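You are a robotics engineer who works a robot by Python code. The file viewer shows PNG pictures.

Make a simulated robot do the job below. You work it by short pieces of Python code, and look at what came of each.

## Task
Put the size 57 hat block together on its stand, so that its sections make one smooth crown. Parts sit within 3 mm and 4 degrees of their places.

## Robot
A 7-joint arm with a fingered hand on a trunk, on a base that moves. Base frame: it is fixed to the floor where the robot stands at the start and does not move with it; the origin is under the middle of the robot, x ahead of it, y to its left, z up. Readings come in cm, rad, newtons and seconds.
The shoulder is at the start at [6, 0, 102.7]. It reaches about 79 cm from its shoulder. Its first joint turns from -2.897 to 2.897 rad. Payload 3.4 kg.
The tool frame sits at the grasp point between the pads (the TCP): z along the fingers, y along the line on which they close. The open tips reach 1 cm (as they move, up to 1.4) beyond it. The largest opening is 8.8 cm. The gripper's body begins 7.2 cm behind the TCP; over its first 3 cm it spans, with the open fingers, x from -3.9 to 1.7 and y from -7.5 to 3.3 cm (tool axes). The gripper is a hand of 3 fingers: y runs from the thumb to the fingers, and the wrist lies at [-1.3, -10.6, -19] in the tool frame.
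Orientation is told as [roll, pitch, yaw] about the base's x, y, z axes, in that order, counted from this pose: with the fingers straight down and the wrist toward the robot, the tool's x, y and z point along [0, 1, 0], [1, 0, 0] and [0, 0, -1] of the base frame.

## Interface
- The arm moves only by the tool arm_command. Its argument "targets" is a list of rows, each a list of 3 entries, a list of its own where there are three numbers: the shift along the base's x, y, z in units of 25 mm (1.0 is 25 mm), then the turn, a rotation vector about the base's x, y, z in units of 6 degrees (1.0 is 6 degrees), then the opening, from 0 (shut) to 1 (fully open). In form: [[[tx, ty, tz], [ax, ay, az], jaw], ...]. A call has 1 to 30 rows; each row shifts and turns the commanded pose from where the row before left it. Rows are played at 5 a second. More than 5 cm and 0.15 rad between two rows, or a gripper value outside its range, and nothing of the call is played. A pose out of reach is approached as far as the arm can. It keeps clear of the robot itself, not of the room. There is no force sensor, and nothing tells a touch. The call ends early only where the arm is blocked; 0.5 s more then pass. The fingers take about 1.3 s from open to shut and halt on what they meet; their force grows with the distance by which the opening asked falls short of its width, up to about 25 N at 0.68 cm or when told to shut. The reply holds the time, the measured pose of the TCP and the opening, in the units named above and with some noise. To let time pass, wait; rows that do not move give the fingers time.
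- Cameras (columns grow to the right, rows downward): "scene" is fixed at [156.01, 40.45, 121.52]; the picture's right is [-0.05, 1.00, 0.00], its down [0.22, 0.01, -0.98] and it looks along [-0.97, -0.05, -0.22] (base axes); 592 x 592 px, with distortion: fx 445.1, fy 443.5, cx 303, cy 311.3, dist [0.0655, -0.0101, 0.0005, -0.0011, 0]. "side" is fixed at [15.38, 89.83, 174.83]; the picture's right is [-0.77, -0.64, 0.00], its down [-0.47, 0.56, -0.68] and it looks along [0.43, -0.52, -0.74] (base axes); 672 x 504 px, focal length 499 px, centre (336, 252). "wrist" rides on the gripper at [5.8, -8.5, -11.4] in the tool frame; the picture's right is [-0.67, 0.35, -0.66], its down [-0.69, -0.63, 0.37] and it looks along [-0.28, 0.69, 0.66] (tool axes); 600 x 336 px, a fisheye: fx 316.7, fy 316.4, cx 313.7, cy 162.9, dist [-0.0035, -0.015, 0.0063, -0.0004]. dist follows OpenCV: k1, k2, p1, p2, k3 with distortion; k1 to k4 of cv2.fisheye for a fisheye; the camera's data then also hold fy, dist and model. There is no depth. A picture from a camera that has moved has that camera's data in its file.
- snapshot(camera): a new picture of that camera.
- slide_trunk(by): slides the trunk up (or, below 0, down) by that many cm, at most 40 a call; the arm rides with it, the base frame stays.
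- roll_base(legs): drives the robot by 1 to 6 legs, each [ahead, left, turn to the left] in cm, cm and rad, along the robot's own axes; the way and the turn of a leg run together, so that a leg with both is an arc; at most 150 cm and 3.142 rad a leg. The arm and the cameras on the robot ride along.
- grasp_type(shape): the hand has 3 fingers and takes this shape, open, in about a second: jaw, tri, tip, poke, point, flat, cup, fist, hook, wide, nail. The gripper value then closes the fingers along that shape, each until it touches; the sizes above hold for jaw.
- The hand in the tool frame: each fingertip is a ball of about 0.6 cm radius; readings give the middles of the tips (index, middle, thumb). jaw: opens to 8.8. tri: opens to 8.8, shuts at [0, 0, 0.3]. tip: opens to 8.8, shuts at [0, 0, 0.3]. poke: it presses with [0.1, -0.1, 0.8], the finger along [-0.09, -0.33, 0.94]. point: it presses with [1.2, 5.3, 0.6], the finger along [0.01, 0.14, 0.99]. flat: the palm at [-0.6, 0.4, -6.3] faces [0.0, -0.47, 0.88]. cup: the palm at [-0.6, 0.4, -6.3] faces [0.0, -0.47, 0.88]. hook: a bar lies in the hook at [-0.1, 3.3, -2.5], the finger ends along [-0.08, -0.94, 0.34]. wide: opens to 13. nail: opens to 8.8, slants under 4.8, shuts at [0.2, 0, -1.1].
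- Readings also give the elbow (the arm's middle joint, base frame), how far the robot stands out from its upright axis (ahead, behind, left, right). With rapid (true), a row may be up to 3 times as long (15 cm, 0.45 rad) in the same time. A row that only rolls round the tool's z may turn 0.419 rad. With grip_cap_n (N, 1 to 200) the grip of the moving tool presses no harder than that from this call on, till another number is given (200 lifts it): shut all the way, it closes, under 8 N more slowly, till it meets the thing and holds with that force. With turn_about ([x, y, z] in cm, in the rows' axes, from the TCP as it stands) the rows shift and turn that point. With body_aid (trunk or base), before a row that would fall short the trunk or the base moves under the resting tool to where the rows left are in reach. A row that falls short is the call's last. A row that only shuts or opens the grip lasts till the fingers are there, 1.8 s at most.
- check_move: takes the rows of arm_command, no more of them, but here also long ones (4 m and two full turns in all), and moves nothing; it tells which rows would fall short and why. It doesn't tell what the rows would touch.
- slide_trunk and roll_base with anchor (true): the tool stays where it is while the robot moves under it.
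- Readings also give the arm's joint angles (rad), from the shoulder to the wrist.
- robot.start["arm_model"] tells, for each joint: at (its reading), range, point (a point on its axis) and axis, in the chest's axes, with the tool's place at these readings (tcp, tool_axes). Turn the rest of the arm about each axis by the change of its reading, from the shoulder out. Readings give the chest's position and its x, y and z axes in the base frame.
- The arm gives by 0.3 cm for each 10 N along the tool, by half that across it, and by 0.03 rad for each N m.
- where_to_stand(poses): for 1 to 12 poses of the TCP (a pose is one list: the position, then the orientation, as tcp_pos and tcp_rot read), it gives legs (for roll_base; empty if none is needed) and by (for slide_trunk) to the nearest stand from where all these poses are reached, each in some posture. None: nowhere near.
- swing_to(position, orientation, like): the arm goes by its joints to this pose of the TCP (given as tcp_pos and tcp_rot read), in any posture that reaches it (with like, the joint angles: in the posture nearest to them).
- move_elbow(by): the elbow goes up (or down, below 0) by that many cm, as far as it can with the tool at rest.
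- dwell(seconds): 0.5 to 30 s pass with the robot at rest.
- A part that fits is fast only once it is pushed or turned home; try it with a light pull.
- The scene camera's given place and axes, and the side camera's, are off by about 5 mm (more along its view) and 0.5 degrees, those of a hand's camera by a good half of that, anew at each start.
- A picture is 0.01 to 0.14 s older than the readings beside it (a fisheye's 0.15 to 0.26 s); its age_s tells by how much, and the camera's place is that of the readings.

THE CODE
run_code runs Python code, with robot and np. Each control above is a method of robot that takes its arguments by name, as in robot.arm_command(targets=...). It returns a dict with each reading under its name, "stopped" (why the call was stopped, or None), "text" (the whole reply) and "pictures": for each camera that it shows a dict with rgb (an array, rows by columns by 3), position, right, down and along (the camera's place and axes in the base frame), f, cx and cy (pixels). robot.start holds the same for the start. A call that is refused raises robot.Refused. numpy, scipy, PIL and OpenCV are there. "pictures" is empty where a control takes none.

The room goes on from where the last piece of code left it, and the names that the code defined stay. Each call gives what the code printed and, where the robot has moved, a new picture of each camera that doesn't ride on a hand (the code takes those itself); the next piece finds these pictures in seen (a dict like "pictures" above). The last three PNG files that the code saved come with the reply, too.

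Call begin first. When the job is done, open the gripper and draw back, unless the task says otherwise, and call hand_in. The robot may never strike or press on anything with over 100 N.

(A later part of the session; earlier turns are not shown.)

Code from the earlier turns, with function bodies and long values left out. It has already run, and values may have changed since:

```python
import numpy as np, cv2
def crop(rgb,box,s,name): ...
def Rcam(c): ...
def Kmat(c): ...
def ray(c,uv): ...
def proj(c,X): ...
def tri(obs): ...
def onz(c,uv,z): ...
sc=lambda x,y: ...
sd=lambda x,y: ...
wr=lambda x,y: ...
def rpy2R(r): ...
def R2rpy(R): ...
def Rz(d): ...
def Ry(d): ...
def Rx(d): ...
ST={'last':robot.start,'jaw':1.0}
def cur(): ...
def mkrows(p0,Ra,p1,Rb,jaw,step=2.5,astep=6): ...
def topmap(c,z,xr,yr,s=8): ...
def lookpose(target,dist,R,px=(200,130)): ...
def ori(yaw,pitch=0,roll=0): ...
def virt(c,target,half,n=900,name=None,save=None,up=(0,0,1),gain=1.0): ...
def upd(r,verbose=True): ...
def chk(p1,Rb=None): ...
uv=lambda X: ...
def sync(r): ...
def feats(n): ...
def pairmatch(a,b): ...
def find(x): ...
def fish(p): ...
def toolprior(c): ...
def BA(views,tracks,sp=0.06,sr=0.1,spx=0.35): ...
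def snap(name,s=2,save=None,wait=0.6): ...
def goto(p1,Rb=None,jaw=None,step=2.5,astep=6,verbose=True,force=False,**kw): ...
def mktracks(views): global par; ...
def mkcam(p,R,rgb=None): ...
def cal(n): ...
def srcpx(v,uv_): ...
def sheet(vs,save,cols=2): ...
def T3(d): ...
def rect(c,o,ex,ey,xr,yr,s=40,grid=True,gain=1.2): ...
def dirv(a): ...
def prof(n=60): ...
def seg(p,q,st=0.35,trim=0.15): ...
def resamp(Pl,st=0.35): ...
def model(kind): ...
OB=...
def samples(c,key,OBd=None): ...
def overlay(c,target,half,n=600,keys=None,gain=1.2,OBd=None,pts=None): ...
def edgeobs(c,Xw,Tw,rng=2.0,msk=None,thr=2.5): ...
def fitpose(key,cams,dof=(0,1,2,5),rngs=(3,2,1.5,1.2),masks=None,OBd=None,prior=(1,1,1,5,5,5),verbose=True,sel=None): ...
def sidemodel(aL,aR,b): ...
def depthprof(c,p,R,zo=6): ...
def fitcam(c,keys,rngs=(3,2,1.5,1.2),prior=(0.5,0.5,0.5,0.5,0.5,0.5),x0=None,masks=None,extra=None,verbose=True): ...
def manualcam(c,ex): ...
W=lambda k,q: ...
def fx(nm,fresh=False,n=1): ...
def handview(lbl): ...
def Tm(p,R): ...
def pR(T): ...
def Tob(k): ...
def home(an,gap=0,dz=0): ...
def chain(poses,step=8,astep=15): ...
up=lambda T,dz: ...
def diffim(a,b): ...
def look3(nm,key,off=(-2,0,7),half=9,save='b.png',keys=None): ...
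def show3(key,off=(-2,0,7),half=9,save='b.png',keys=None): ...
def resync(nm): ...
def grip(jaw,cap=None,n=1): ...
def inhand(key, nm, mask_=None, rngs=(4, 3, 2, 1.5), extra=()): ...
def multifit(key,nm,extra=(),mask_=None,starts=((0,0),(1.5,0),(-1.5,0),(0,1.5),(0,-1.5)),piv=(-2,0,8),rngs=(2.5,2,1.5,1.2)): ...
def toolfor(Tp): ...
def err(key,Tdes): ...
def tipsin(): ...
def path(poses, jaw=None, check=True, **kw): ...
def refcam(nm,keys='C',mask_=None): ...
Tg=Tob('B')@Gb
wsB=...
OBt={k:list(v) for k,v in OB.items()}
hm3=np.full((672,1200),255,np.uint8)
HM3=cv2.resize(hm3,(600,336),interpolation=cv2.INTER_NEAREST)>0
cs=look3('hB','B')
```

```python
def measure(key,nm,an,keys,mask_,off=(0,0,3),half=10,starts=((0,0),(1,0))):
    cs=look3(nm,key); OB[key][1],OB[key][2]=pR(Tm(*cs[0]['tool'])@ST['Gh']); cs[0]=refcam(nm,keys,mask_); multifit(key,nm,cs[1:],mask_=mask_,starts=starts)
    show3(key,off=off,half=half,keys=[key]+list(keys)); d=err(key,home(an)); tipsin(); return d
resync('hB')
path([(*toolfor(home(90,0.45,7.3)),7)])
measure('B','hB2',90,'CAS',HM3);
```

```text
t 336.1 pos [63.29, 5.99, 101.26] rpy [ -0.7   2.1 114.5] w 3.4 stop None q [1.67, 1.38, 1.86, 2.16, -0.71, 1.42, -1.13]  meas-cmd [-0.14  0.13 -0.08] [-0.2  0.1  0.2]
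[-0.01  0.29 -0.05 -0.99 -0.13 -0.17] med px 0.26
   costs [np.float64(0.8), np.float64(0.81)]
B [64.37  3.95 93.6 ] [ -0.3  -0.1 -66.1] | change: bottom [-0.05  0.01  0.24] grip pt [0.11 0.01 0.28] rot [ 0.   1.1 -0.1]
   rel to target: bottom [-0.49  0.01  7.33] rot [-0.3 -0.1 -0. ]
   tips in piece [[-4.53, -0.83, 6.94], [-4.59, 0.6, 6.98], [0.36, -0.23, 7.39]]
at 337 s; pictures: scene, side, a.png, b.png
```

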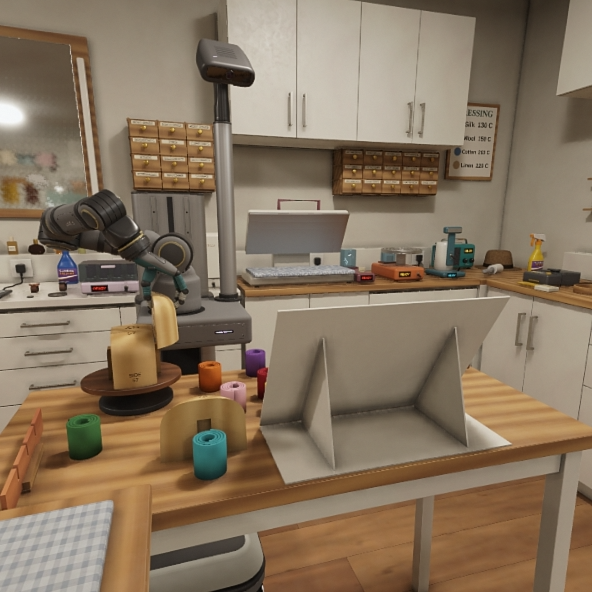

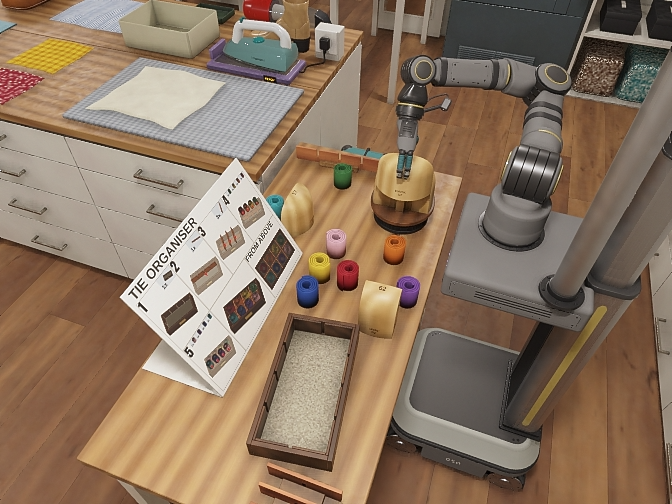

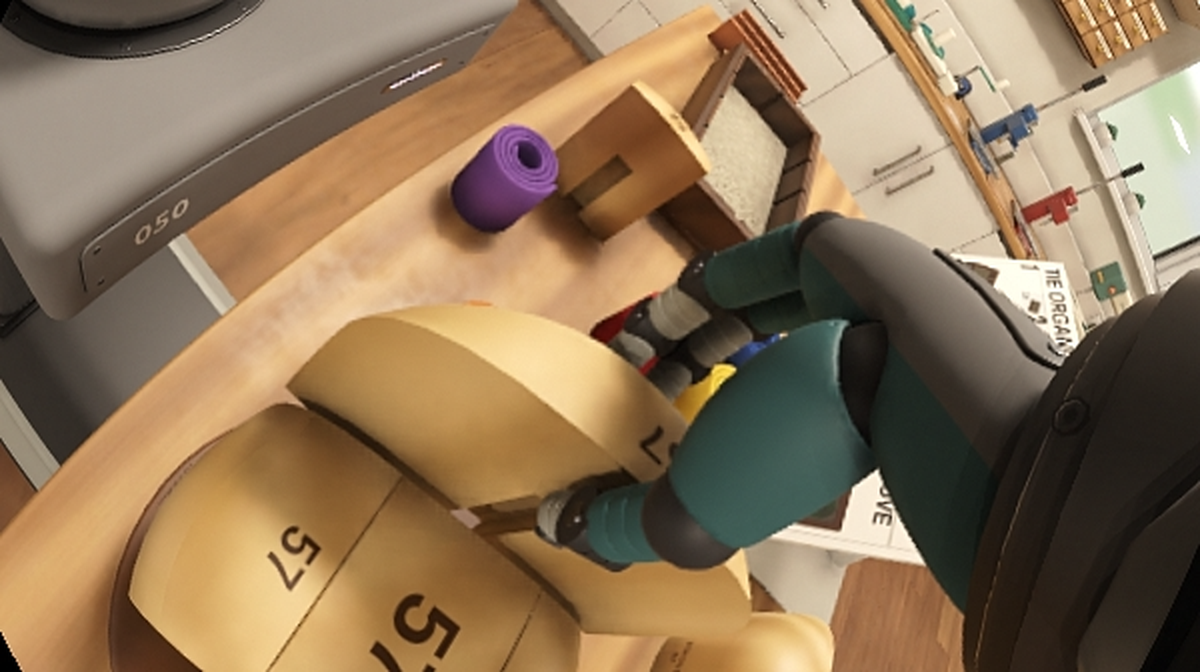

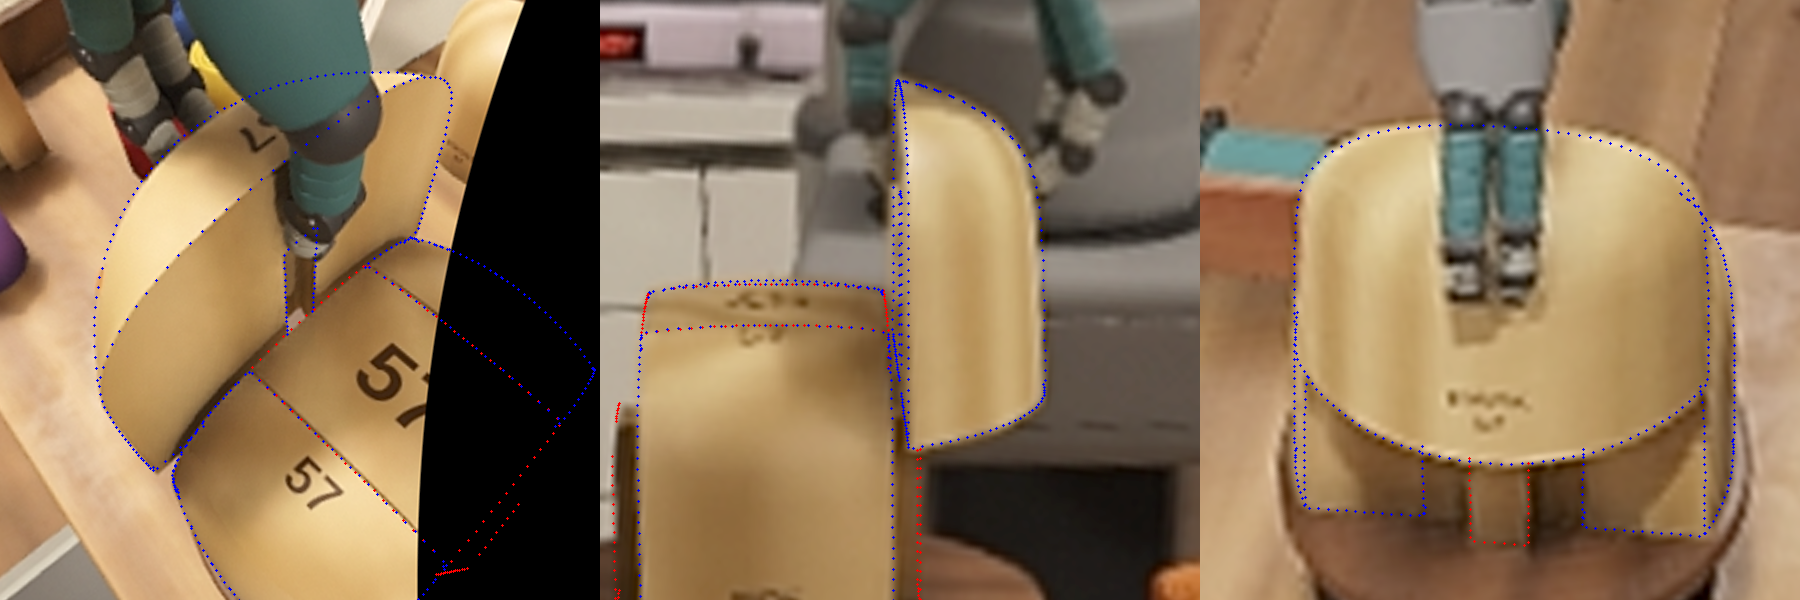

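```python
nB=home(90)[:3,0]
p,R=ST['cmd']
path([(p+0.46*nB,R,2),(p+0.46*nB+[0,0,-2.6],R,8)])
snap('hB3',2,'a.png'); cs=[cal('hB3'),fx('scene',True,2),fx('side',True,2)]; ST['cams']=cs
OB['B'][1],OB['B'][2]=pR(home(90,0.03,4.73)); show3('B',off=(0,0,4),half=10,keys=list('BCAS'))
ST['Gh']=np.linalg.inv(Tm(*cs[0]['tool']))@Tob('B'); multifit('B','hB3',cs[1:],mask_=HM3,starts=((0,0),)); err('B',home(90)); tipsin()
```

```text
t 339.0 pos [63.54, 5.63, 98.73] rpy [ -0.8   2.1 114.5] w 3.39 stop None q [1.68, 1.43, 1.79, 2.18, -0.78, 1.39, -1.16]  meas-cmd [-0.07  0.19 -0.01] [-0.2  0.   0.2]
   costs [np.float64(0.68)]
B [64.48  3.57 90.93] [ -0.7   0.2 -66.8] | change: bottom [-0.06 -0.04 -0.07] grip pt [-0.04  0.07 -0.06] rot [-0.7  0.2 -0.7]
   rel to target: bottom [-0.09 -0.04  4.66] rot [-0.7  0.2 -0.7]
   tips in piece [[-4.43, -0.91, 7.22], [-4.51, 0.52, 7.28], [0.45, -0.23, 7.61]]
at 340 s; pictures: scene, side, a.png, b.png
```

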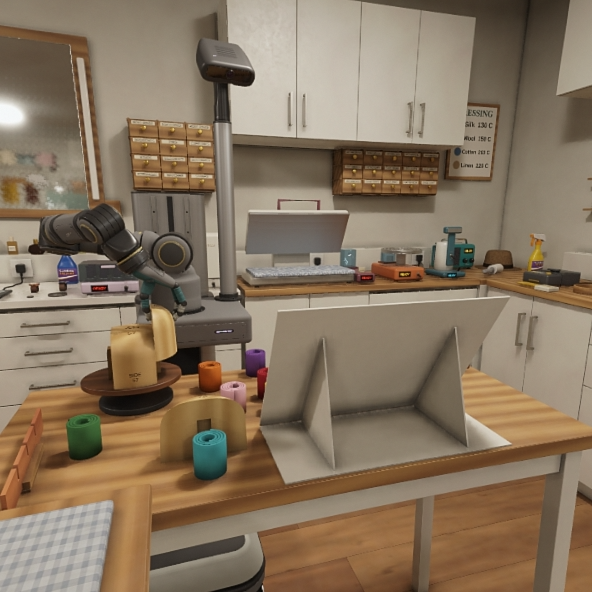

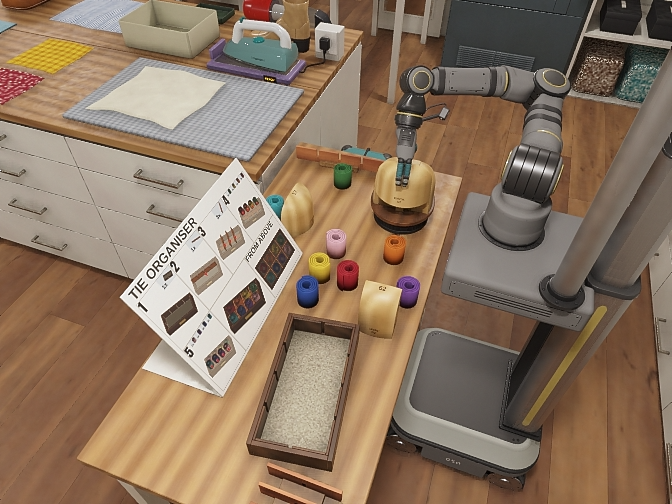

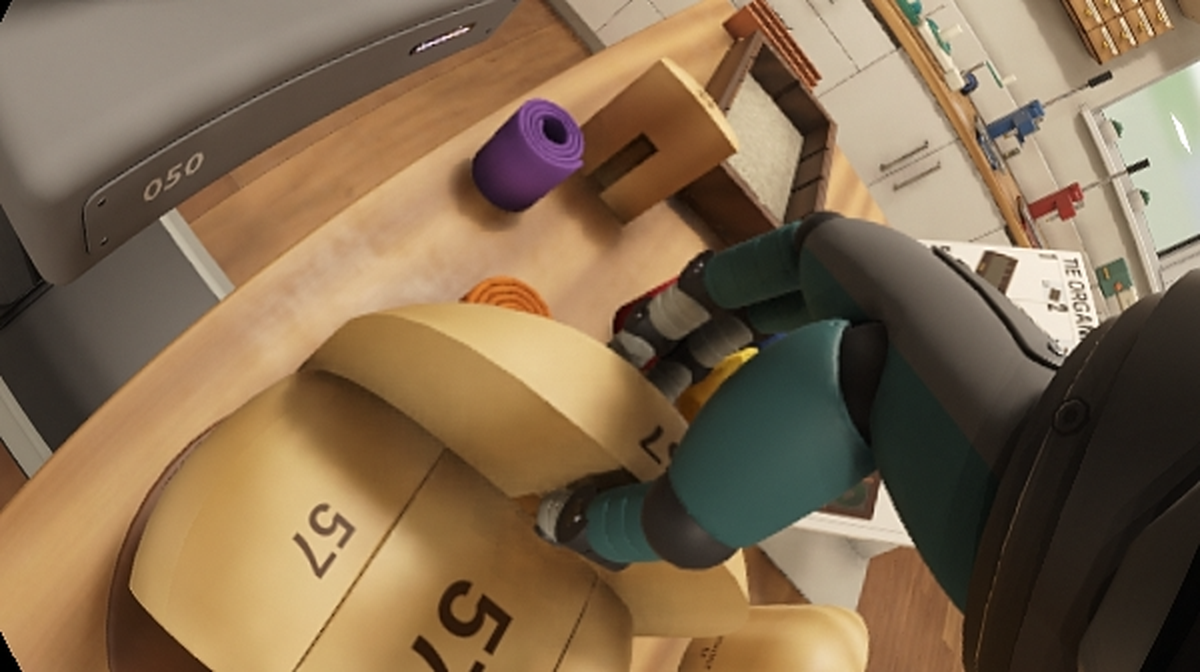

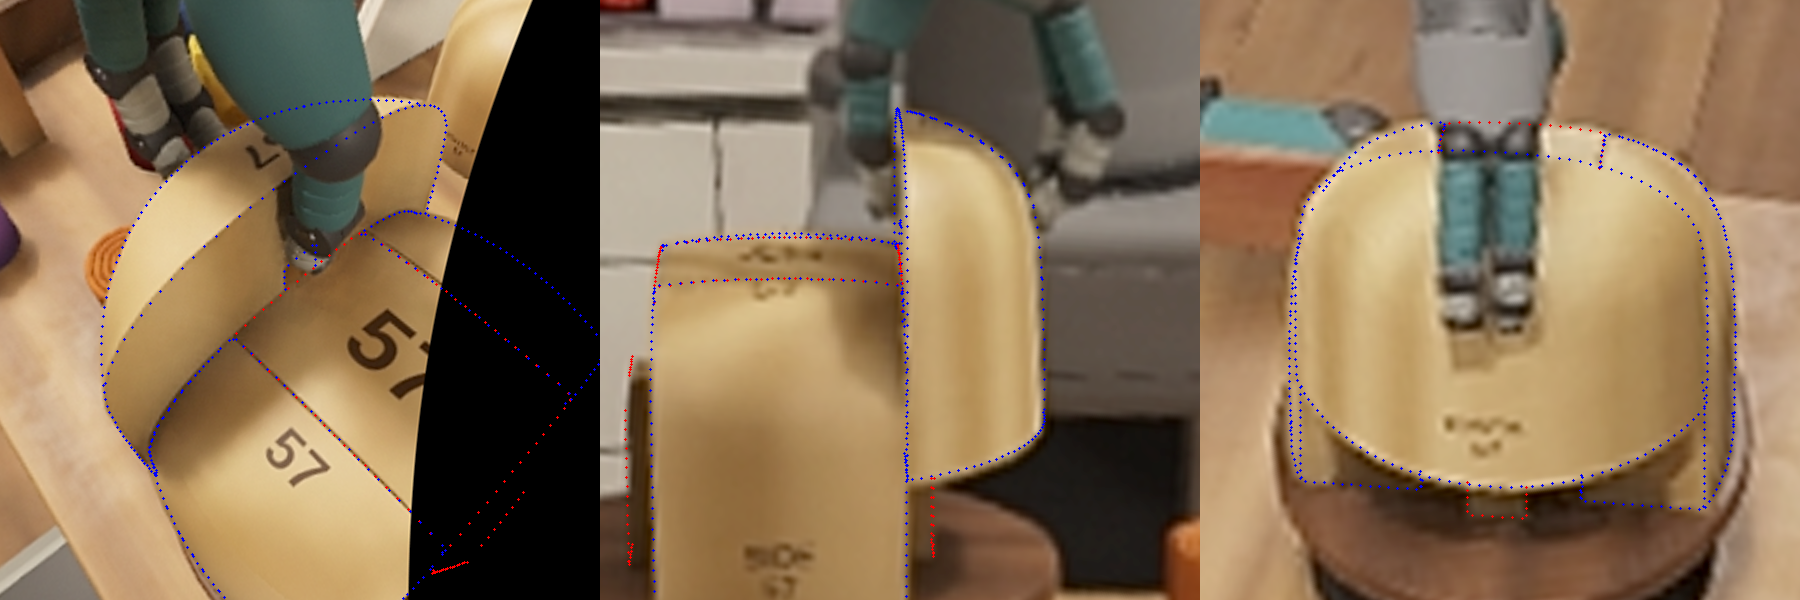

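```python
p,R=ST['cmd']
path([(p+[0,0,-1.15],R,4)])
c1=fx('scene',True,2); im1=virt(c1,W('C',[0,4,8]),9,600,gain=1.2)
grip(0,6,3); upd(robot.dwell(seconds=0.5)); im2=virt(fx('scene',True),W('C',[0,4,8]),9,600,gain=1.2)
grip(0,3,3); upd(robot.dwell(seconds=1.0)); im3=virt(fx('scene',True),W('C',[0,4,8]),9,600,gain=1.2)
sheet([im1,im2,im3],'b.png',3); snap('hB4',2,'a.png',wait=0);
```

```text
t 340.8 pos [63.62, 5.5, 97.6] rpy [ -0.8   2.1 114.5] w 3.39 stop None q [1.68, 1.44, 1.76, 2.19, -0.81, 1.37, -1.17]  meas-cmd [0.01 0.06 0.01] [-0.2  0.   0.2]
t 341.8 pos [63.6, 5.51, 97.58] rpy [ -0.8   2.1 114.5] w 3.65 stop None q [1.68, 1.44, 1.76, 2.19, -0.81, 1.37, -1.17]  meas-cmd [-0.01  0.07 -0.01] [-0.2  0.   0.2]
   tips [[0.9, 2.34, 0.25], [-0.77, 2.26, 0.35], [0.1, -2.73, 0.17]]
t 342.3 pos [63.61, 5.5, 97.6] rpy [ -0.8   2.1 114.4] w 3.64 stop None q [1.68, 1.44, 1.76, 2.19, -0.81, 1.37, -1.17]  meas-cmd [-0.    0.06  0.01] [-0.2  0.   0.2]
t 343.4 pos [63.61, 5.5, 97.6] rpy [ -0.8   2.1 114.4] w 3.7 stop None q [1.68, 1.44, 1.76, 2.19, -0.81, 1.37, -1.17]  meas-cmd [-0.    0.06  0.01] [-0.2  0.   0.2]
   tips [[0.77, 2.32, 0.38], [-0.77, 2.26, 0.35], [-0.07, -2.74, 0.28]]
t 344.4 pos [63.6, 5.51, 97.6] rpy [ -0.8   2.2 114.5] w 3.7 stop None q [1.68, 1.44, 1.76, 2.19, -0.81, 1.37, -1.16]  meas-cmd [-0.01  0.07  0.01] [-0.3 -0.   0.2]
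at 344 s; pictures: scene, side, b.png, a.png
```

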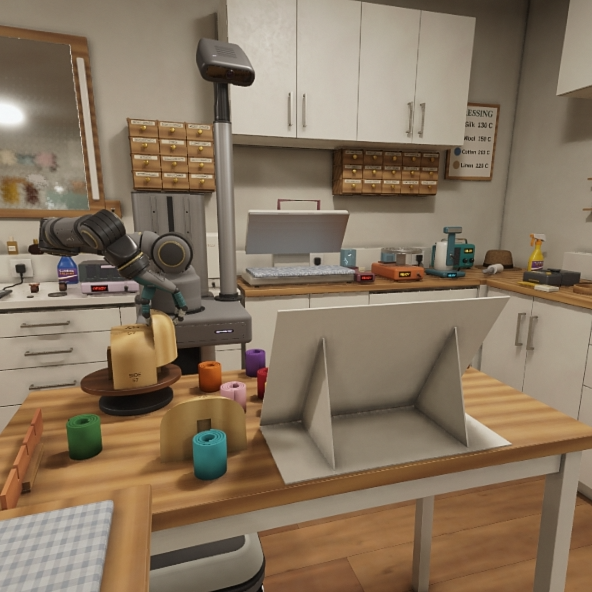

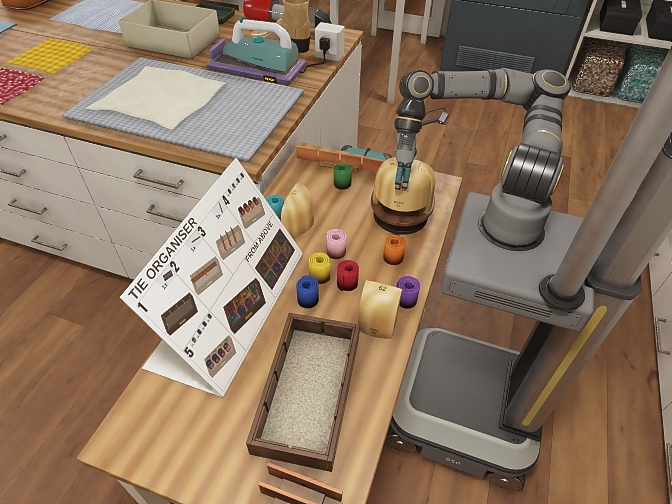

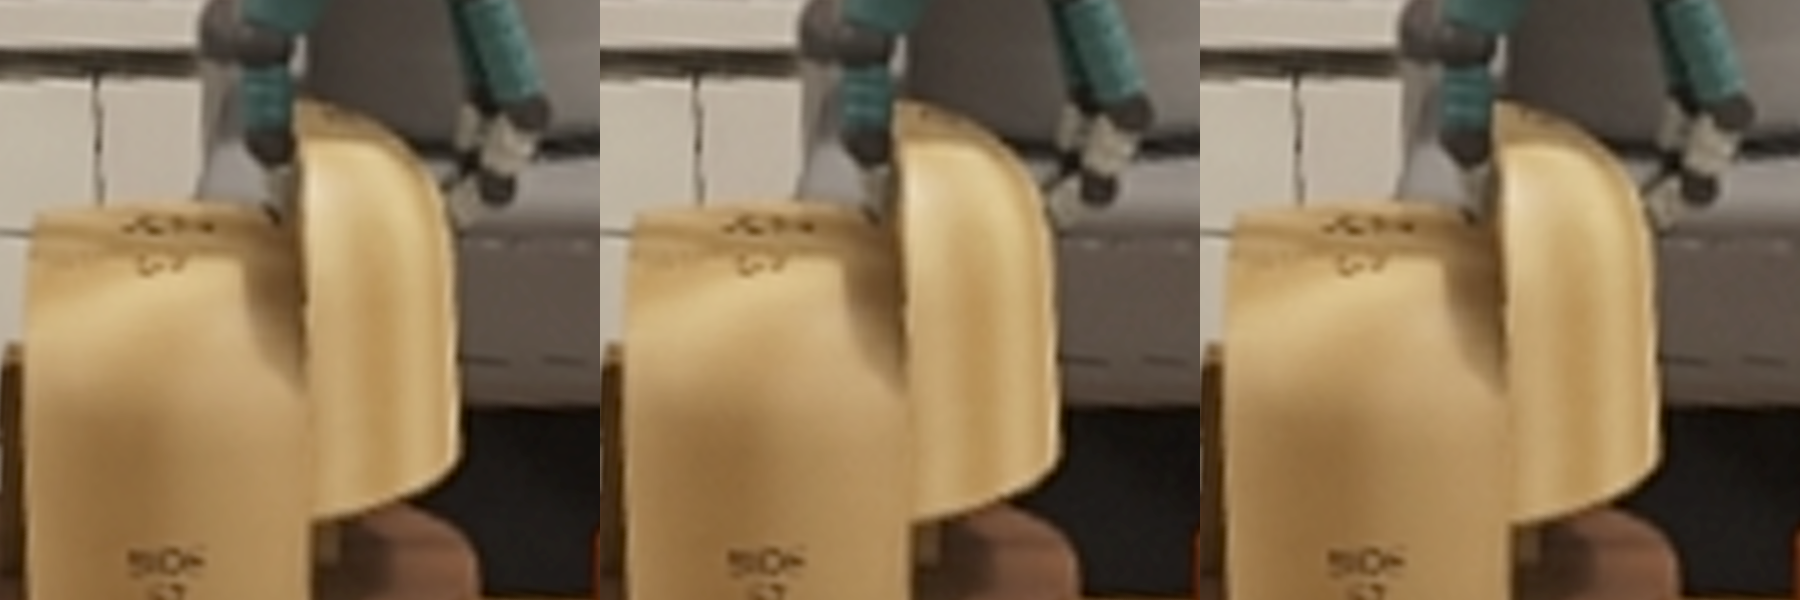

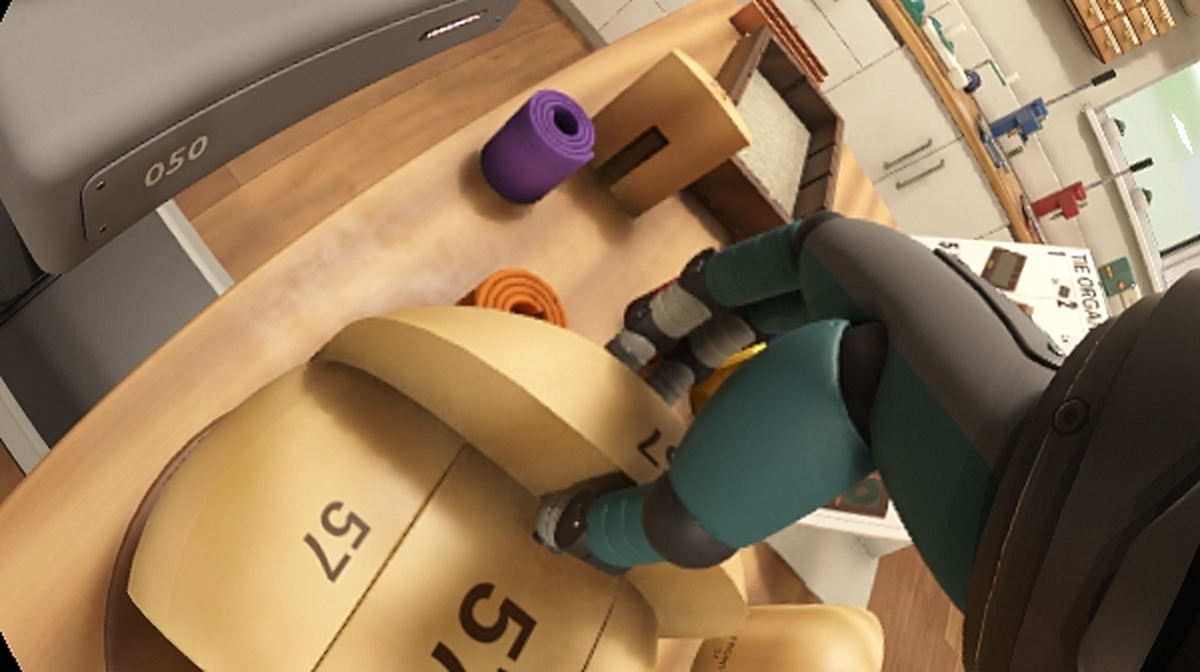

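```python
ims=[]
for cap in(2,1.4,1):
    grip(0,cap,3); upd(robot.dwell(seconds=1.0),False); ims.append(virt(fx('scene',True),W('C',[0,4,7]),9,600,gain=1.2))
    if ST['last']['gripper_width']<3.0: break
sheet(ims,'b.png',3); snap('hB5',2,'a.png',wait=0); print(ST['last']['fingertips'])
```

```text
t 345.6 pos [63.52, 5.58, 97.52] rpy [ -0.8   2.2 114.5] w 2.49 stop None q [1.68, 1.44, 1.75, 2.19, -0.81, 1.37, -1.17]  meas-cmd [-0.09  0.14 -0.07] [-0.3 -0.   0.2]
   tips [[0.69, 1.73, 0.25], [-0.62, 1.77, 0.35], [0.04, -2.05, 0.27]]
[[0.75, 0.16, 0.43], [-0.67, 0.25, 0.27], [0.06, -0.53, 0.35]]
at 347 s; pictures: scene, side, b.png, a.png
```

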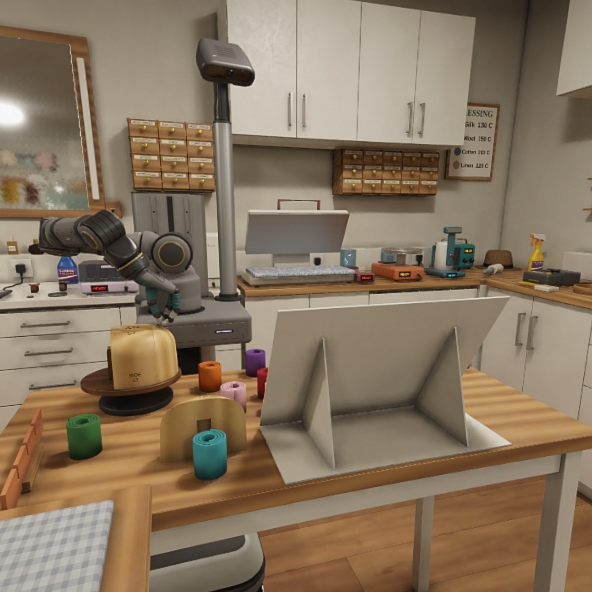

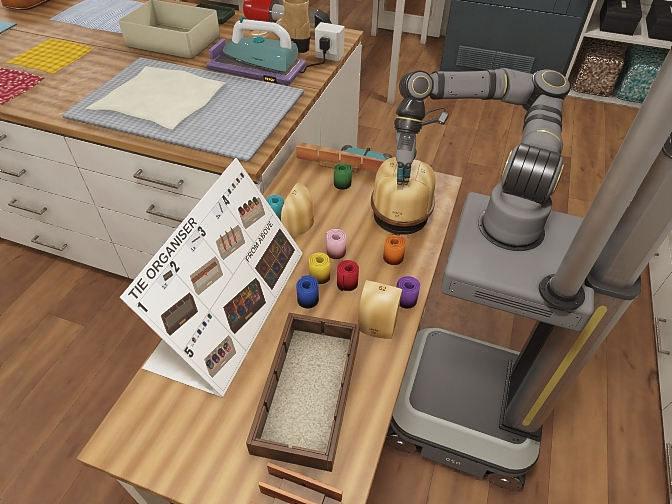

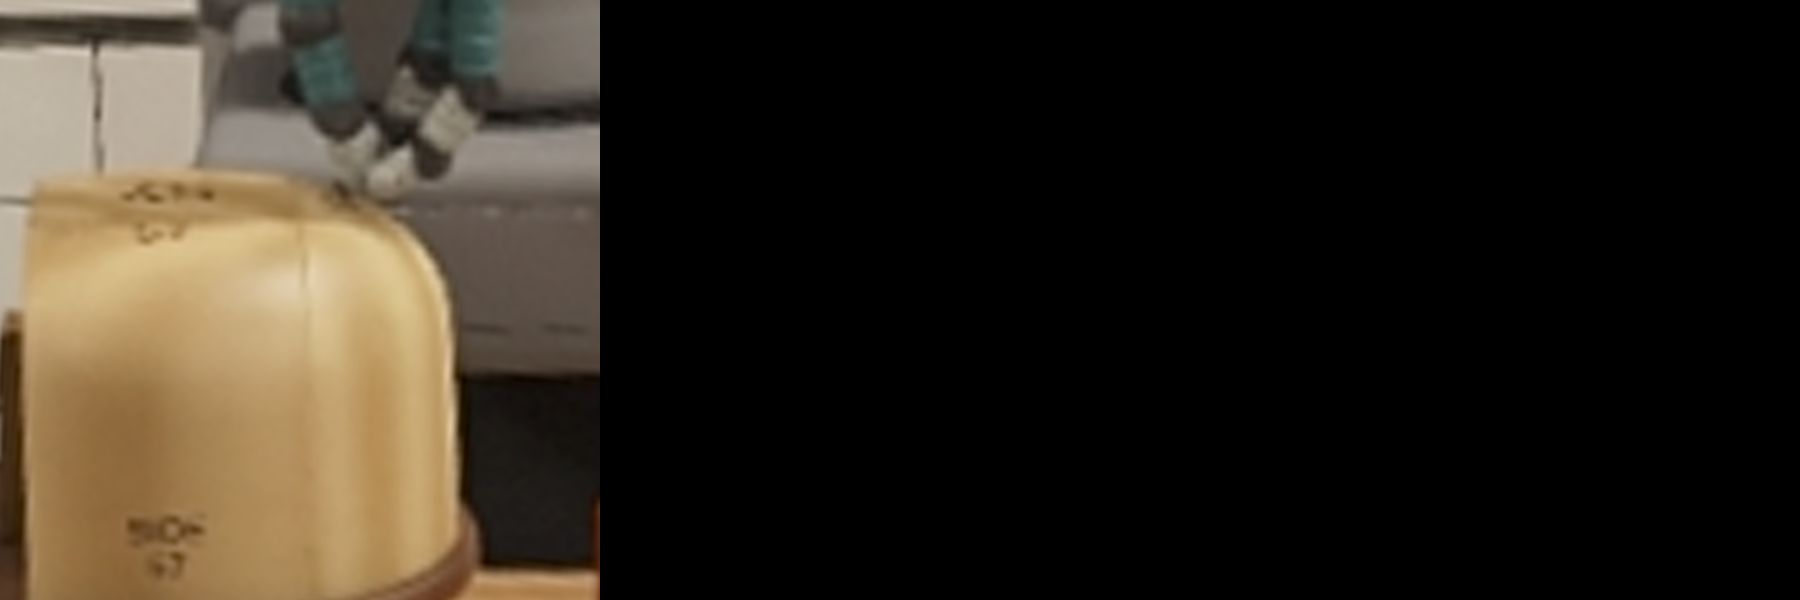

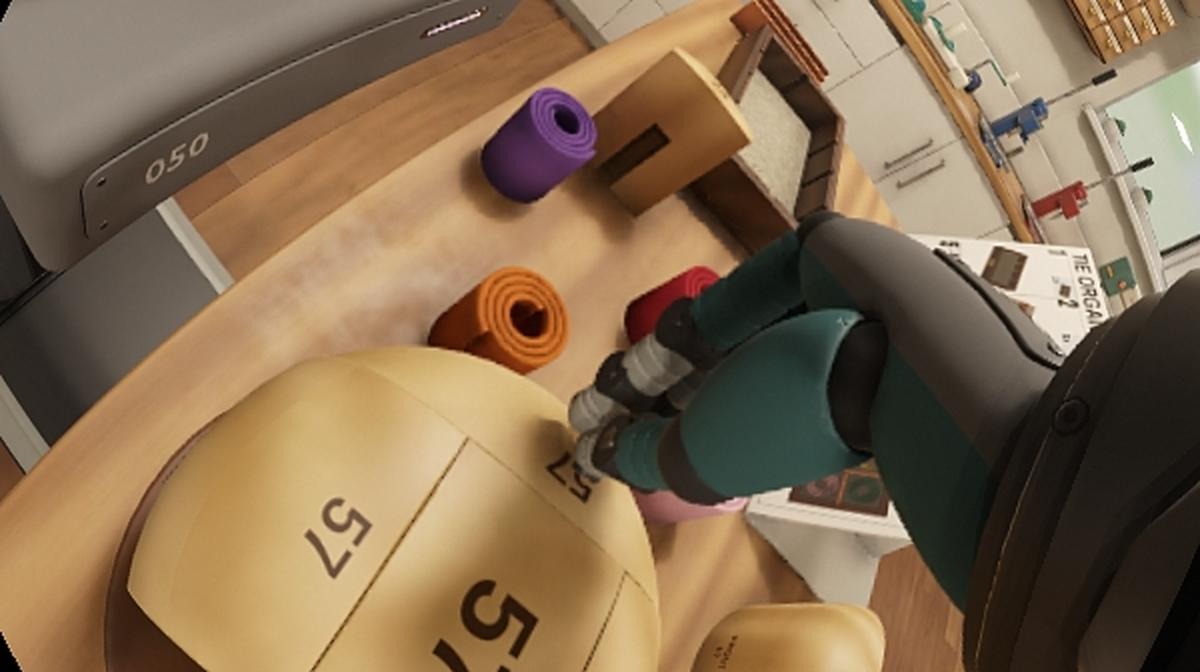

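```python
OB['B'][1],OB['B'][2]=pR(home(90))
p,R=ST['cmd']; goto(p+[0,0,6],step=1.5)
grip(0.82,15,2)
Gf=Tm([-2.65,0.0,7.45],Ry(-5)@ori(0))
Tg=Tob('F')@Gf
wsF=[Tm([87.3,20.2,86],Rz(20)),Tm([86,18,94.5],Rz(20)),Tm([85,5,94.5],Rz(50)),Tm([78,-9,94.5],Rz(100)),home(270,3.5,7.8),home(270,0,7.3),home(270,0,3.5)]
print(chain([pR(up(Tg,17)),pR(Tg)]+[pR(w_@Gf) for w_ in wsF],step=8,astep=15))
goto(*pR(up(Tg,17)))
goto(*pR(up(Tg,4.5)),step=1.5)
cs=look3('pF','F',keys=['F']); OBt={k:list(v) for k,v in OB.items()}; fitpose('F',cs,OBd=OBt); print(OB['F'][1],ST['last']['fingertips'])
```

```text
t 348.3 pos [63.52, 5.47, 103.64] rpy [ -0.8   2.2 114.5] w 0.05 stop None q [1.66, 1.39, 1.92, 2.12, -0.69, 1.48, -1.11]  meas-cmd [-0.09  0.03  0.05] [-0.3 -0.   0.2]
    elbow [46.43, -24.19, 115.97]
t 349.5 pos [63.51, 5.47, 103.62] rpy [ -0.8   2.2 114.5] w 7.17 stop None q [1.66, 1.39, 1.92, 2.11, -0.69, 1.48, -1.11]  meas-cmd [-0.1   0.03  0.03] [-0.3 -0.   0.2]
   tips [[0.71, 4.21, 0.43], [-0.77, 4.2, 0.3], [0.01, -4.31, 0.25]]
([7, 10, 11, 13, 16, 20, 22, 23, 24], 'every row is in reach')
t 353.3 pos [85.07, 19.61, 104.73] rpy [ 0.3 -4.8 20.4] w 7.18 stop None q [0.89, 0.55, 1.16, 1.75, -1.04, 0.57, 0.74]  meas-cmd [0.05 0.13 0.08] [0.2 0.3 0.2]
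    elbow [51.29, -5.34, 131.26]
t 356.1 pos [85.07, 19.74, 92.2] rpy [ 0.3 -4.8 20.5] w 7.18 stop None q [0.57, 0.66, 0.72, 1.86, -1.63, 0.31, 1.36]  meas-cmd [0.05 0.26 0.05] [0.2 0.3 0.3]
    elbow [55.16, -2.3, 128.82]
F [87.55 20.4  80.15] rpy [ 0.    0.   19.44] n [89, 188, 137] med px 0.20 sd [0.01 0.01 0.01 0.17]
[87.50802787 20.39790573 80.19815575] [[0.71, 4.21, 0.43], [-0.72, 4.21, 0.38], [0.01, -4.31, 0.25]]
at 357 s; pictures: scene, side, a.png, b.png
```

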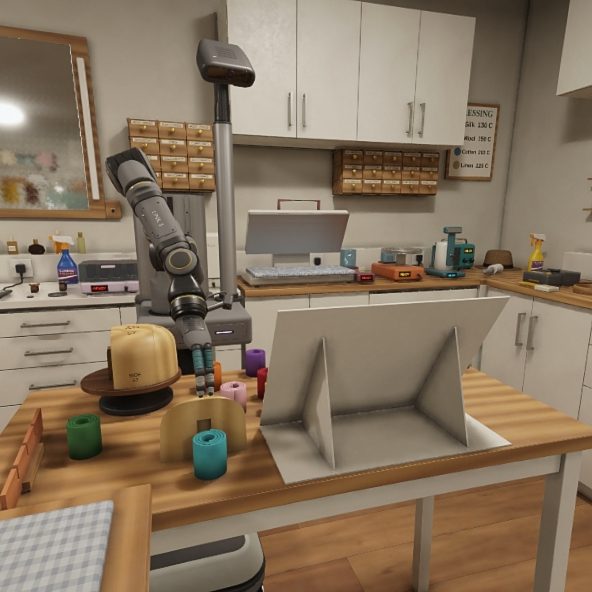

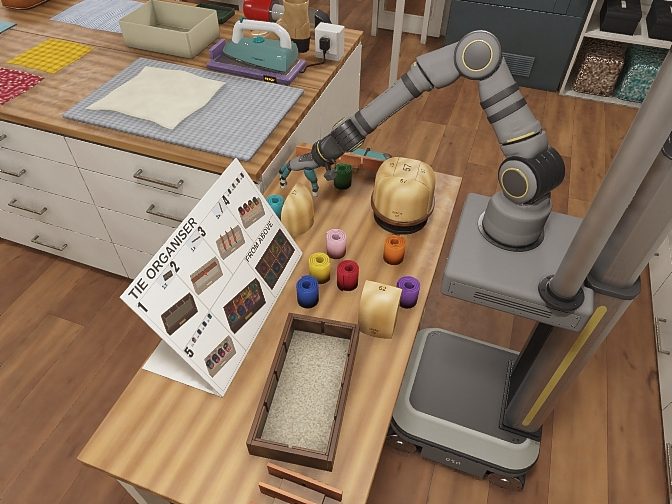

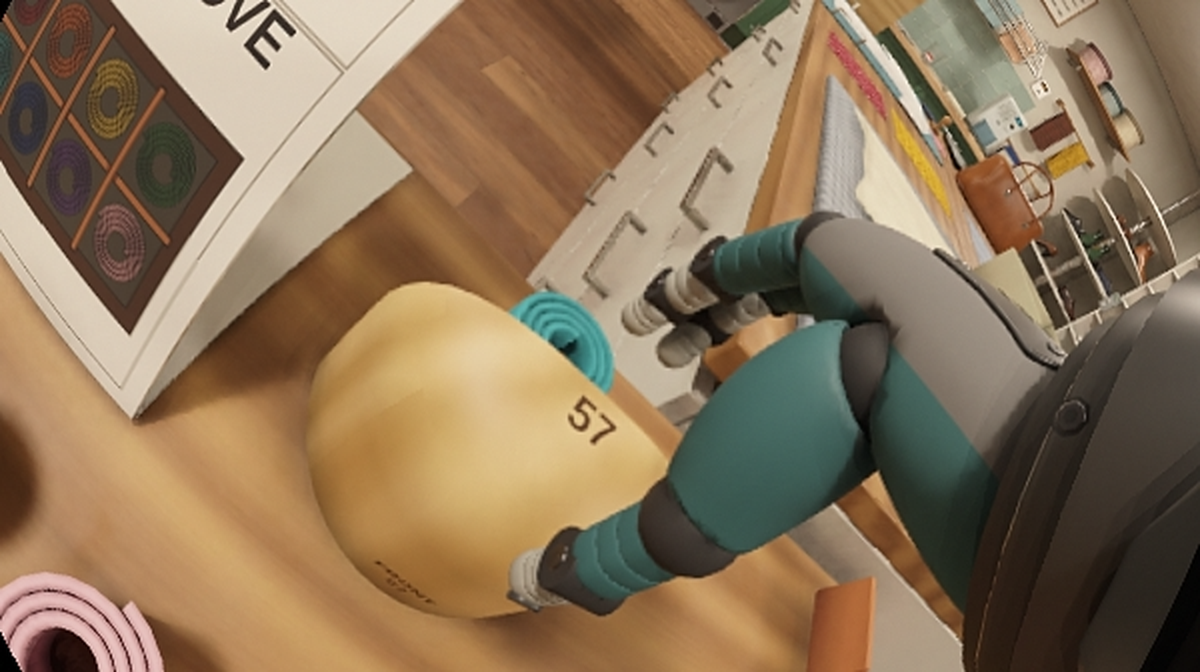

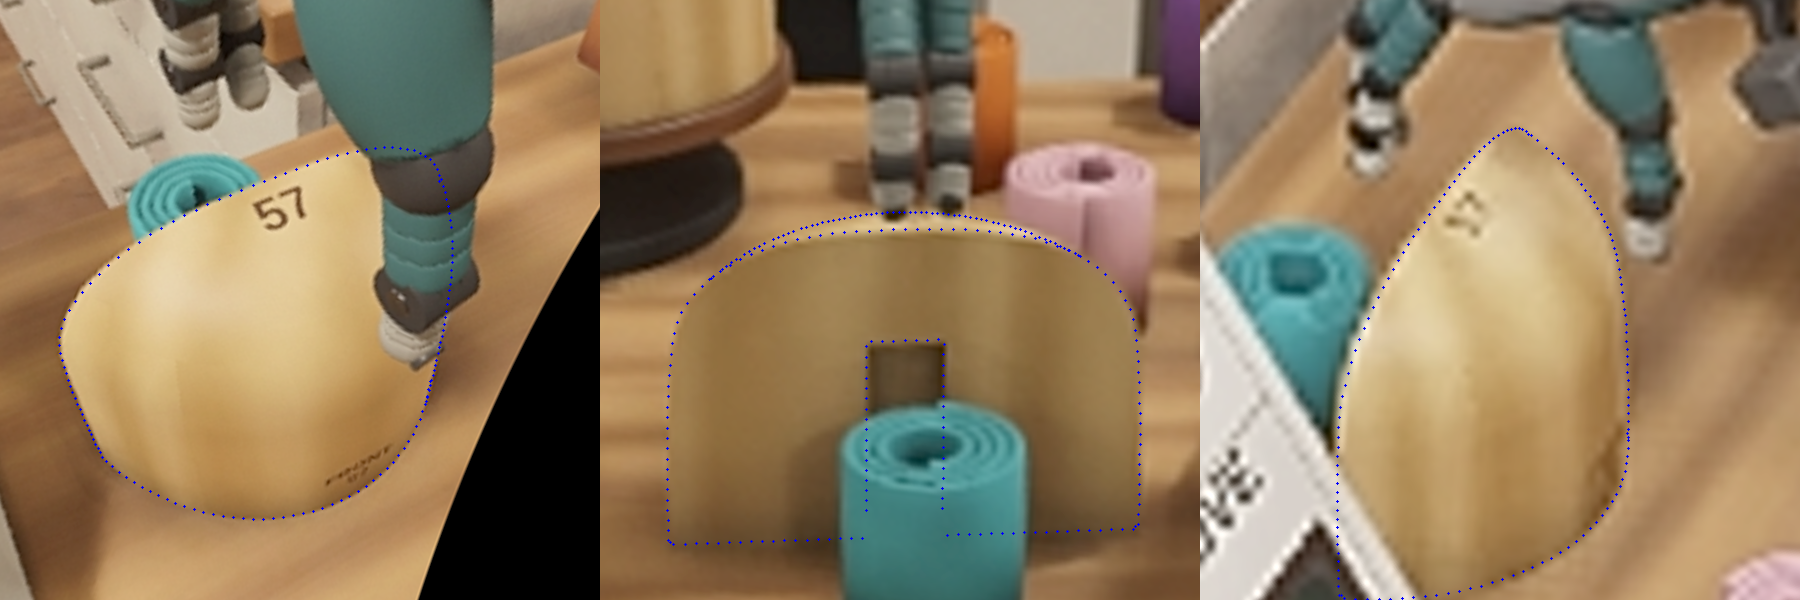

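```python
resync('pF')
goto(*pR(Tg),step=0.8)
grip(0.7,15,2)
grip(0,15,2)
snap('gF',wait=0.8); print(ST['last']['fingertips'])
path([(ST['cmd'][0]+[0,0,1.2],ST['cmd'][1],3)])
snap('lF',wait=0.5); snap('lF2',wait=2.5); snap('lF3',2,'a.png',wait=2.5); ST['cams']=[cal('lF3'),fx('scene',True),fx('side',True)]
hm4=np.full((672,1200),255,np.uint8)
cv2.fillPoly(hm4,[np.array([(590,320),(650,265),(720,235),(820,195),(900,215),(1000,265),(1100,300),(1200,255),(1200,672),(945,672),(945,600),(860,500),(740,570),(620,610),(520,595),(510,510),(560,480),(640,460),(690,400),(620,390)])],0)
HM4=cv2.resize(hm4,(600,336),interpolation=cv2.INTER_NEAREST)>0
ST['Gh']=np.linalg.inv(Tm(*cal('gF')['tool']))@Tob('F')
for n in('gF','lF','lF2'):
    multifit('F',n,mask_=HM4,rngs=(4,3,2,1.5),starts=((0,0),))
multifit('F','lF3',ST['cams'][1:],mask_=HM4,rngs=(4,3,2,1.5),starts=((0,0),(2,0),(-2,0)))
tipsin(); show3('F',keys=['F'])
```

```text
t 358.4 pos [85.02, 19.36, 87.71] rpy [-0.3 -4.7 20. ] w 7.18 stop None q [0.57, 0.79, 0.71, 1.85, -1.97, 0.37, 1.63]  meas-cmd [-0.   -0.12  0.06] [-0.4  0.2 -0.3]
    elbow [57.39, -2.72, 126.22]
t 359.1 pos [85.02, 19.36, 87.71] rpy [-0.2 -4.5 20.1] w 6.14 stop None q [0.57, 0.79, 0.71, 1.85, -1.97, 0.37, 1.63]  meas-cmd [-0.   -0.12  0.06] [-0.4  0.4 -0.1]
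   tips [[0.78, 3.8, 0.31], [-0.76, 3.66, 0.31], [0.02, -3.74, 0.2]]
t 360.4 pos [85.01, 19.36, 87.69] rpy [-0.2 -4.5 20.1] w 4.71 stop None q [0.57, 0.79, 0.71, 1.85, -1.96, 0.37, 1.62]  meas-cmd [-0.01 -0.12  0.04] [-0.4  0.4 -0.1]
   tips [[0.72, 3.0, 0.28], [-0.7, 3.03, 0.32], [-0.03, -2.89, 0.21]]
[[0.73, 3.0, 0.27], [-0.64, 3.02, 0.27], [-0.02, -3.02, 0.31]]
t 362.3 pos [84.95, 19.36, 88.86] rpy [-0.2 -4.5 20.1] w 4.6 stop None q [0.57, 0.75, 0.71, 1.86, -1.89, 0.35, 1.57]  meas-cmd [-0.07 -0.12  0.01] [-0.4  0.4 -0.1]
   costs [np.float64(0.45)]
F [87.41 20.41 79.75] [-0.1  3.4 18.2] | change: bottom [-0.09  0.04 -0.45] grip pt [ 0.4   0.11 -0.34] rot [-0.   3.4 -2. ]
   costs [np.float64(0.39)]
F [87.62 20.39 80.9 ] [-0.4  1.3 17.4] | change: bottom [ 0.18 -0.03  0.  ] grip pt [-0.09  0.04 -0.07] rot [-0.2 -2.  -0.8]
   costs [np.float64(0.39)]
F [87.62 20.39 80.91] [-0.3  1.2 17.4] | change: bottom [-0.    0.    0.01] grip pt [-0.02 -0.    0.01] rot [ 0.  -0.1  0. ]
   costs [np.float64(1.07), np.float64(1.07), np.float64(1.07)]
F [87.6  20.44 81.19] [ 0.4 -1.2 17.6] | change: bottom [-0.01  0.05  0.28] grip pt [-0.35 -0.05  0.18] rot [ 0.7 -2.5  0.2]
   tips in piece [[0.29, 0.66, 7.63], [0.31, -0.86, 7.64], [-5.68, -0.34, 7.24]]
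at 368 s; pictures: scene, side, a.png, b.png
```

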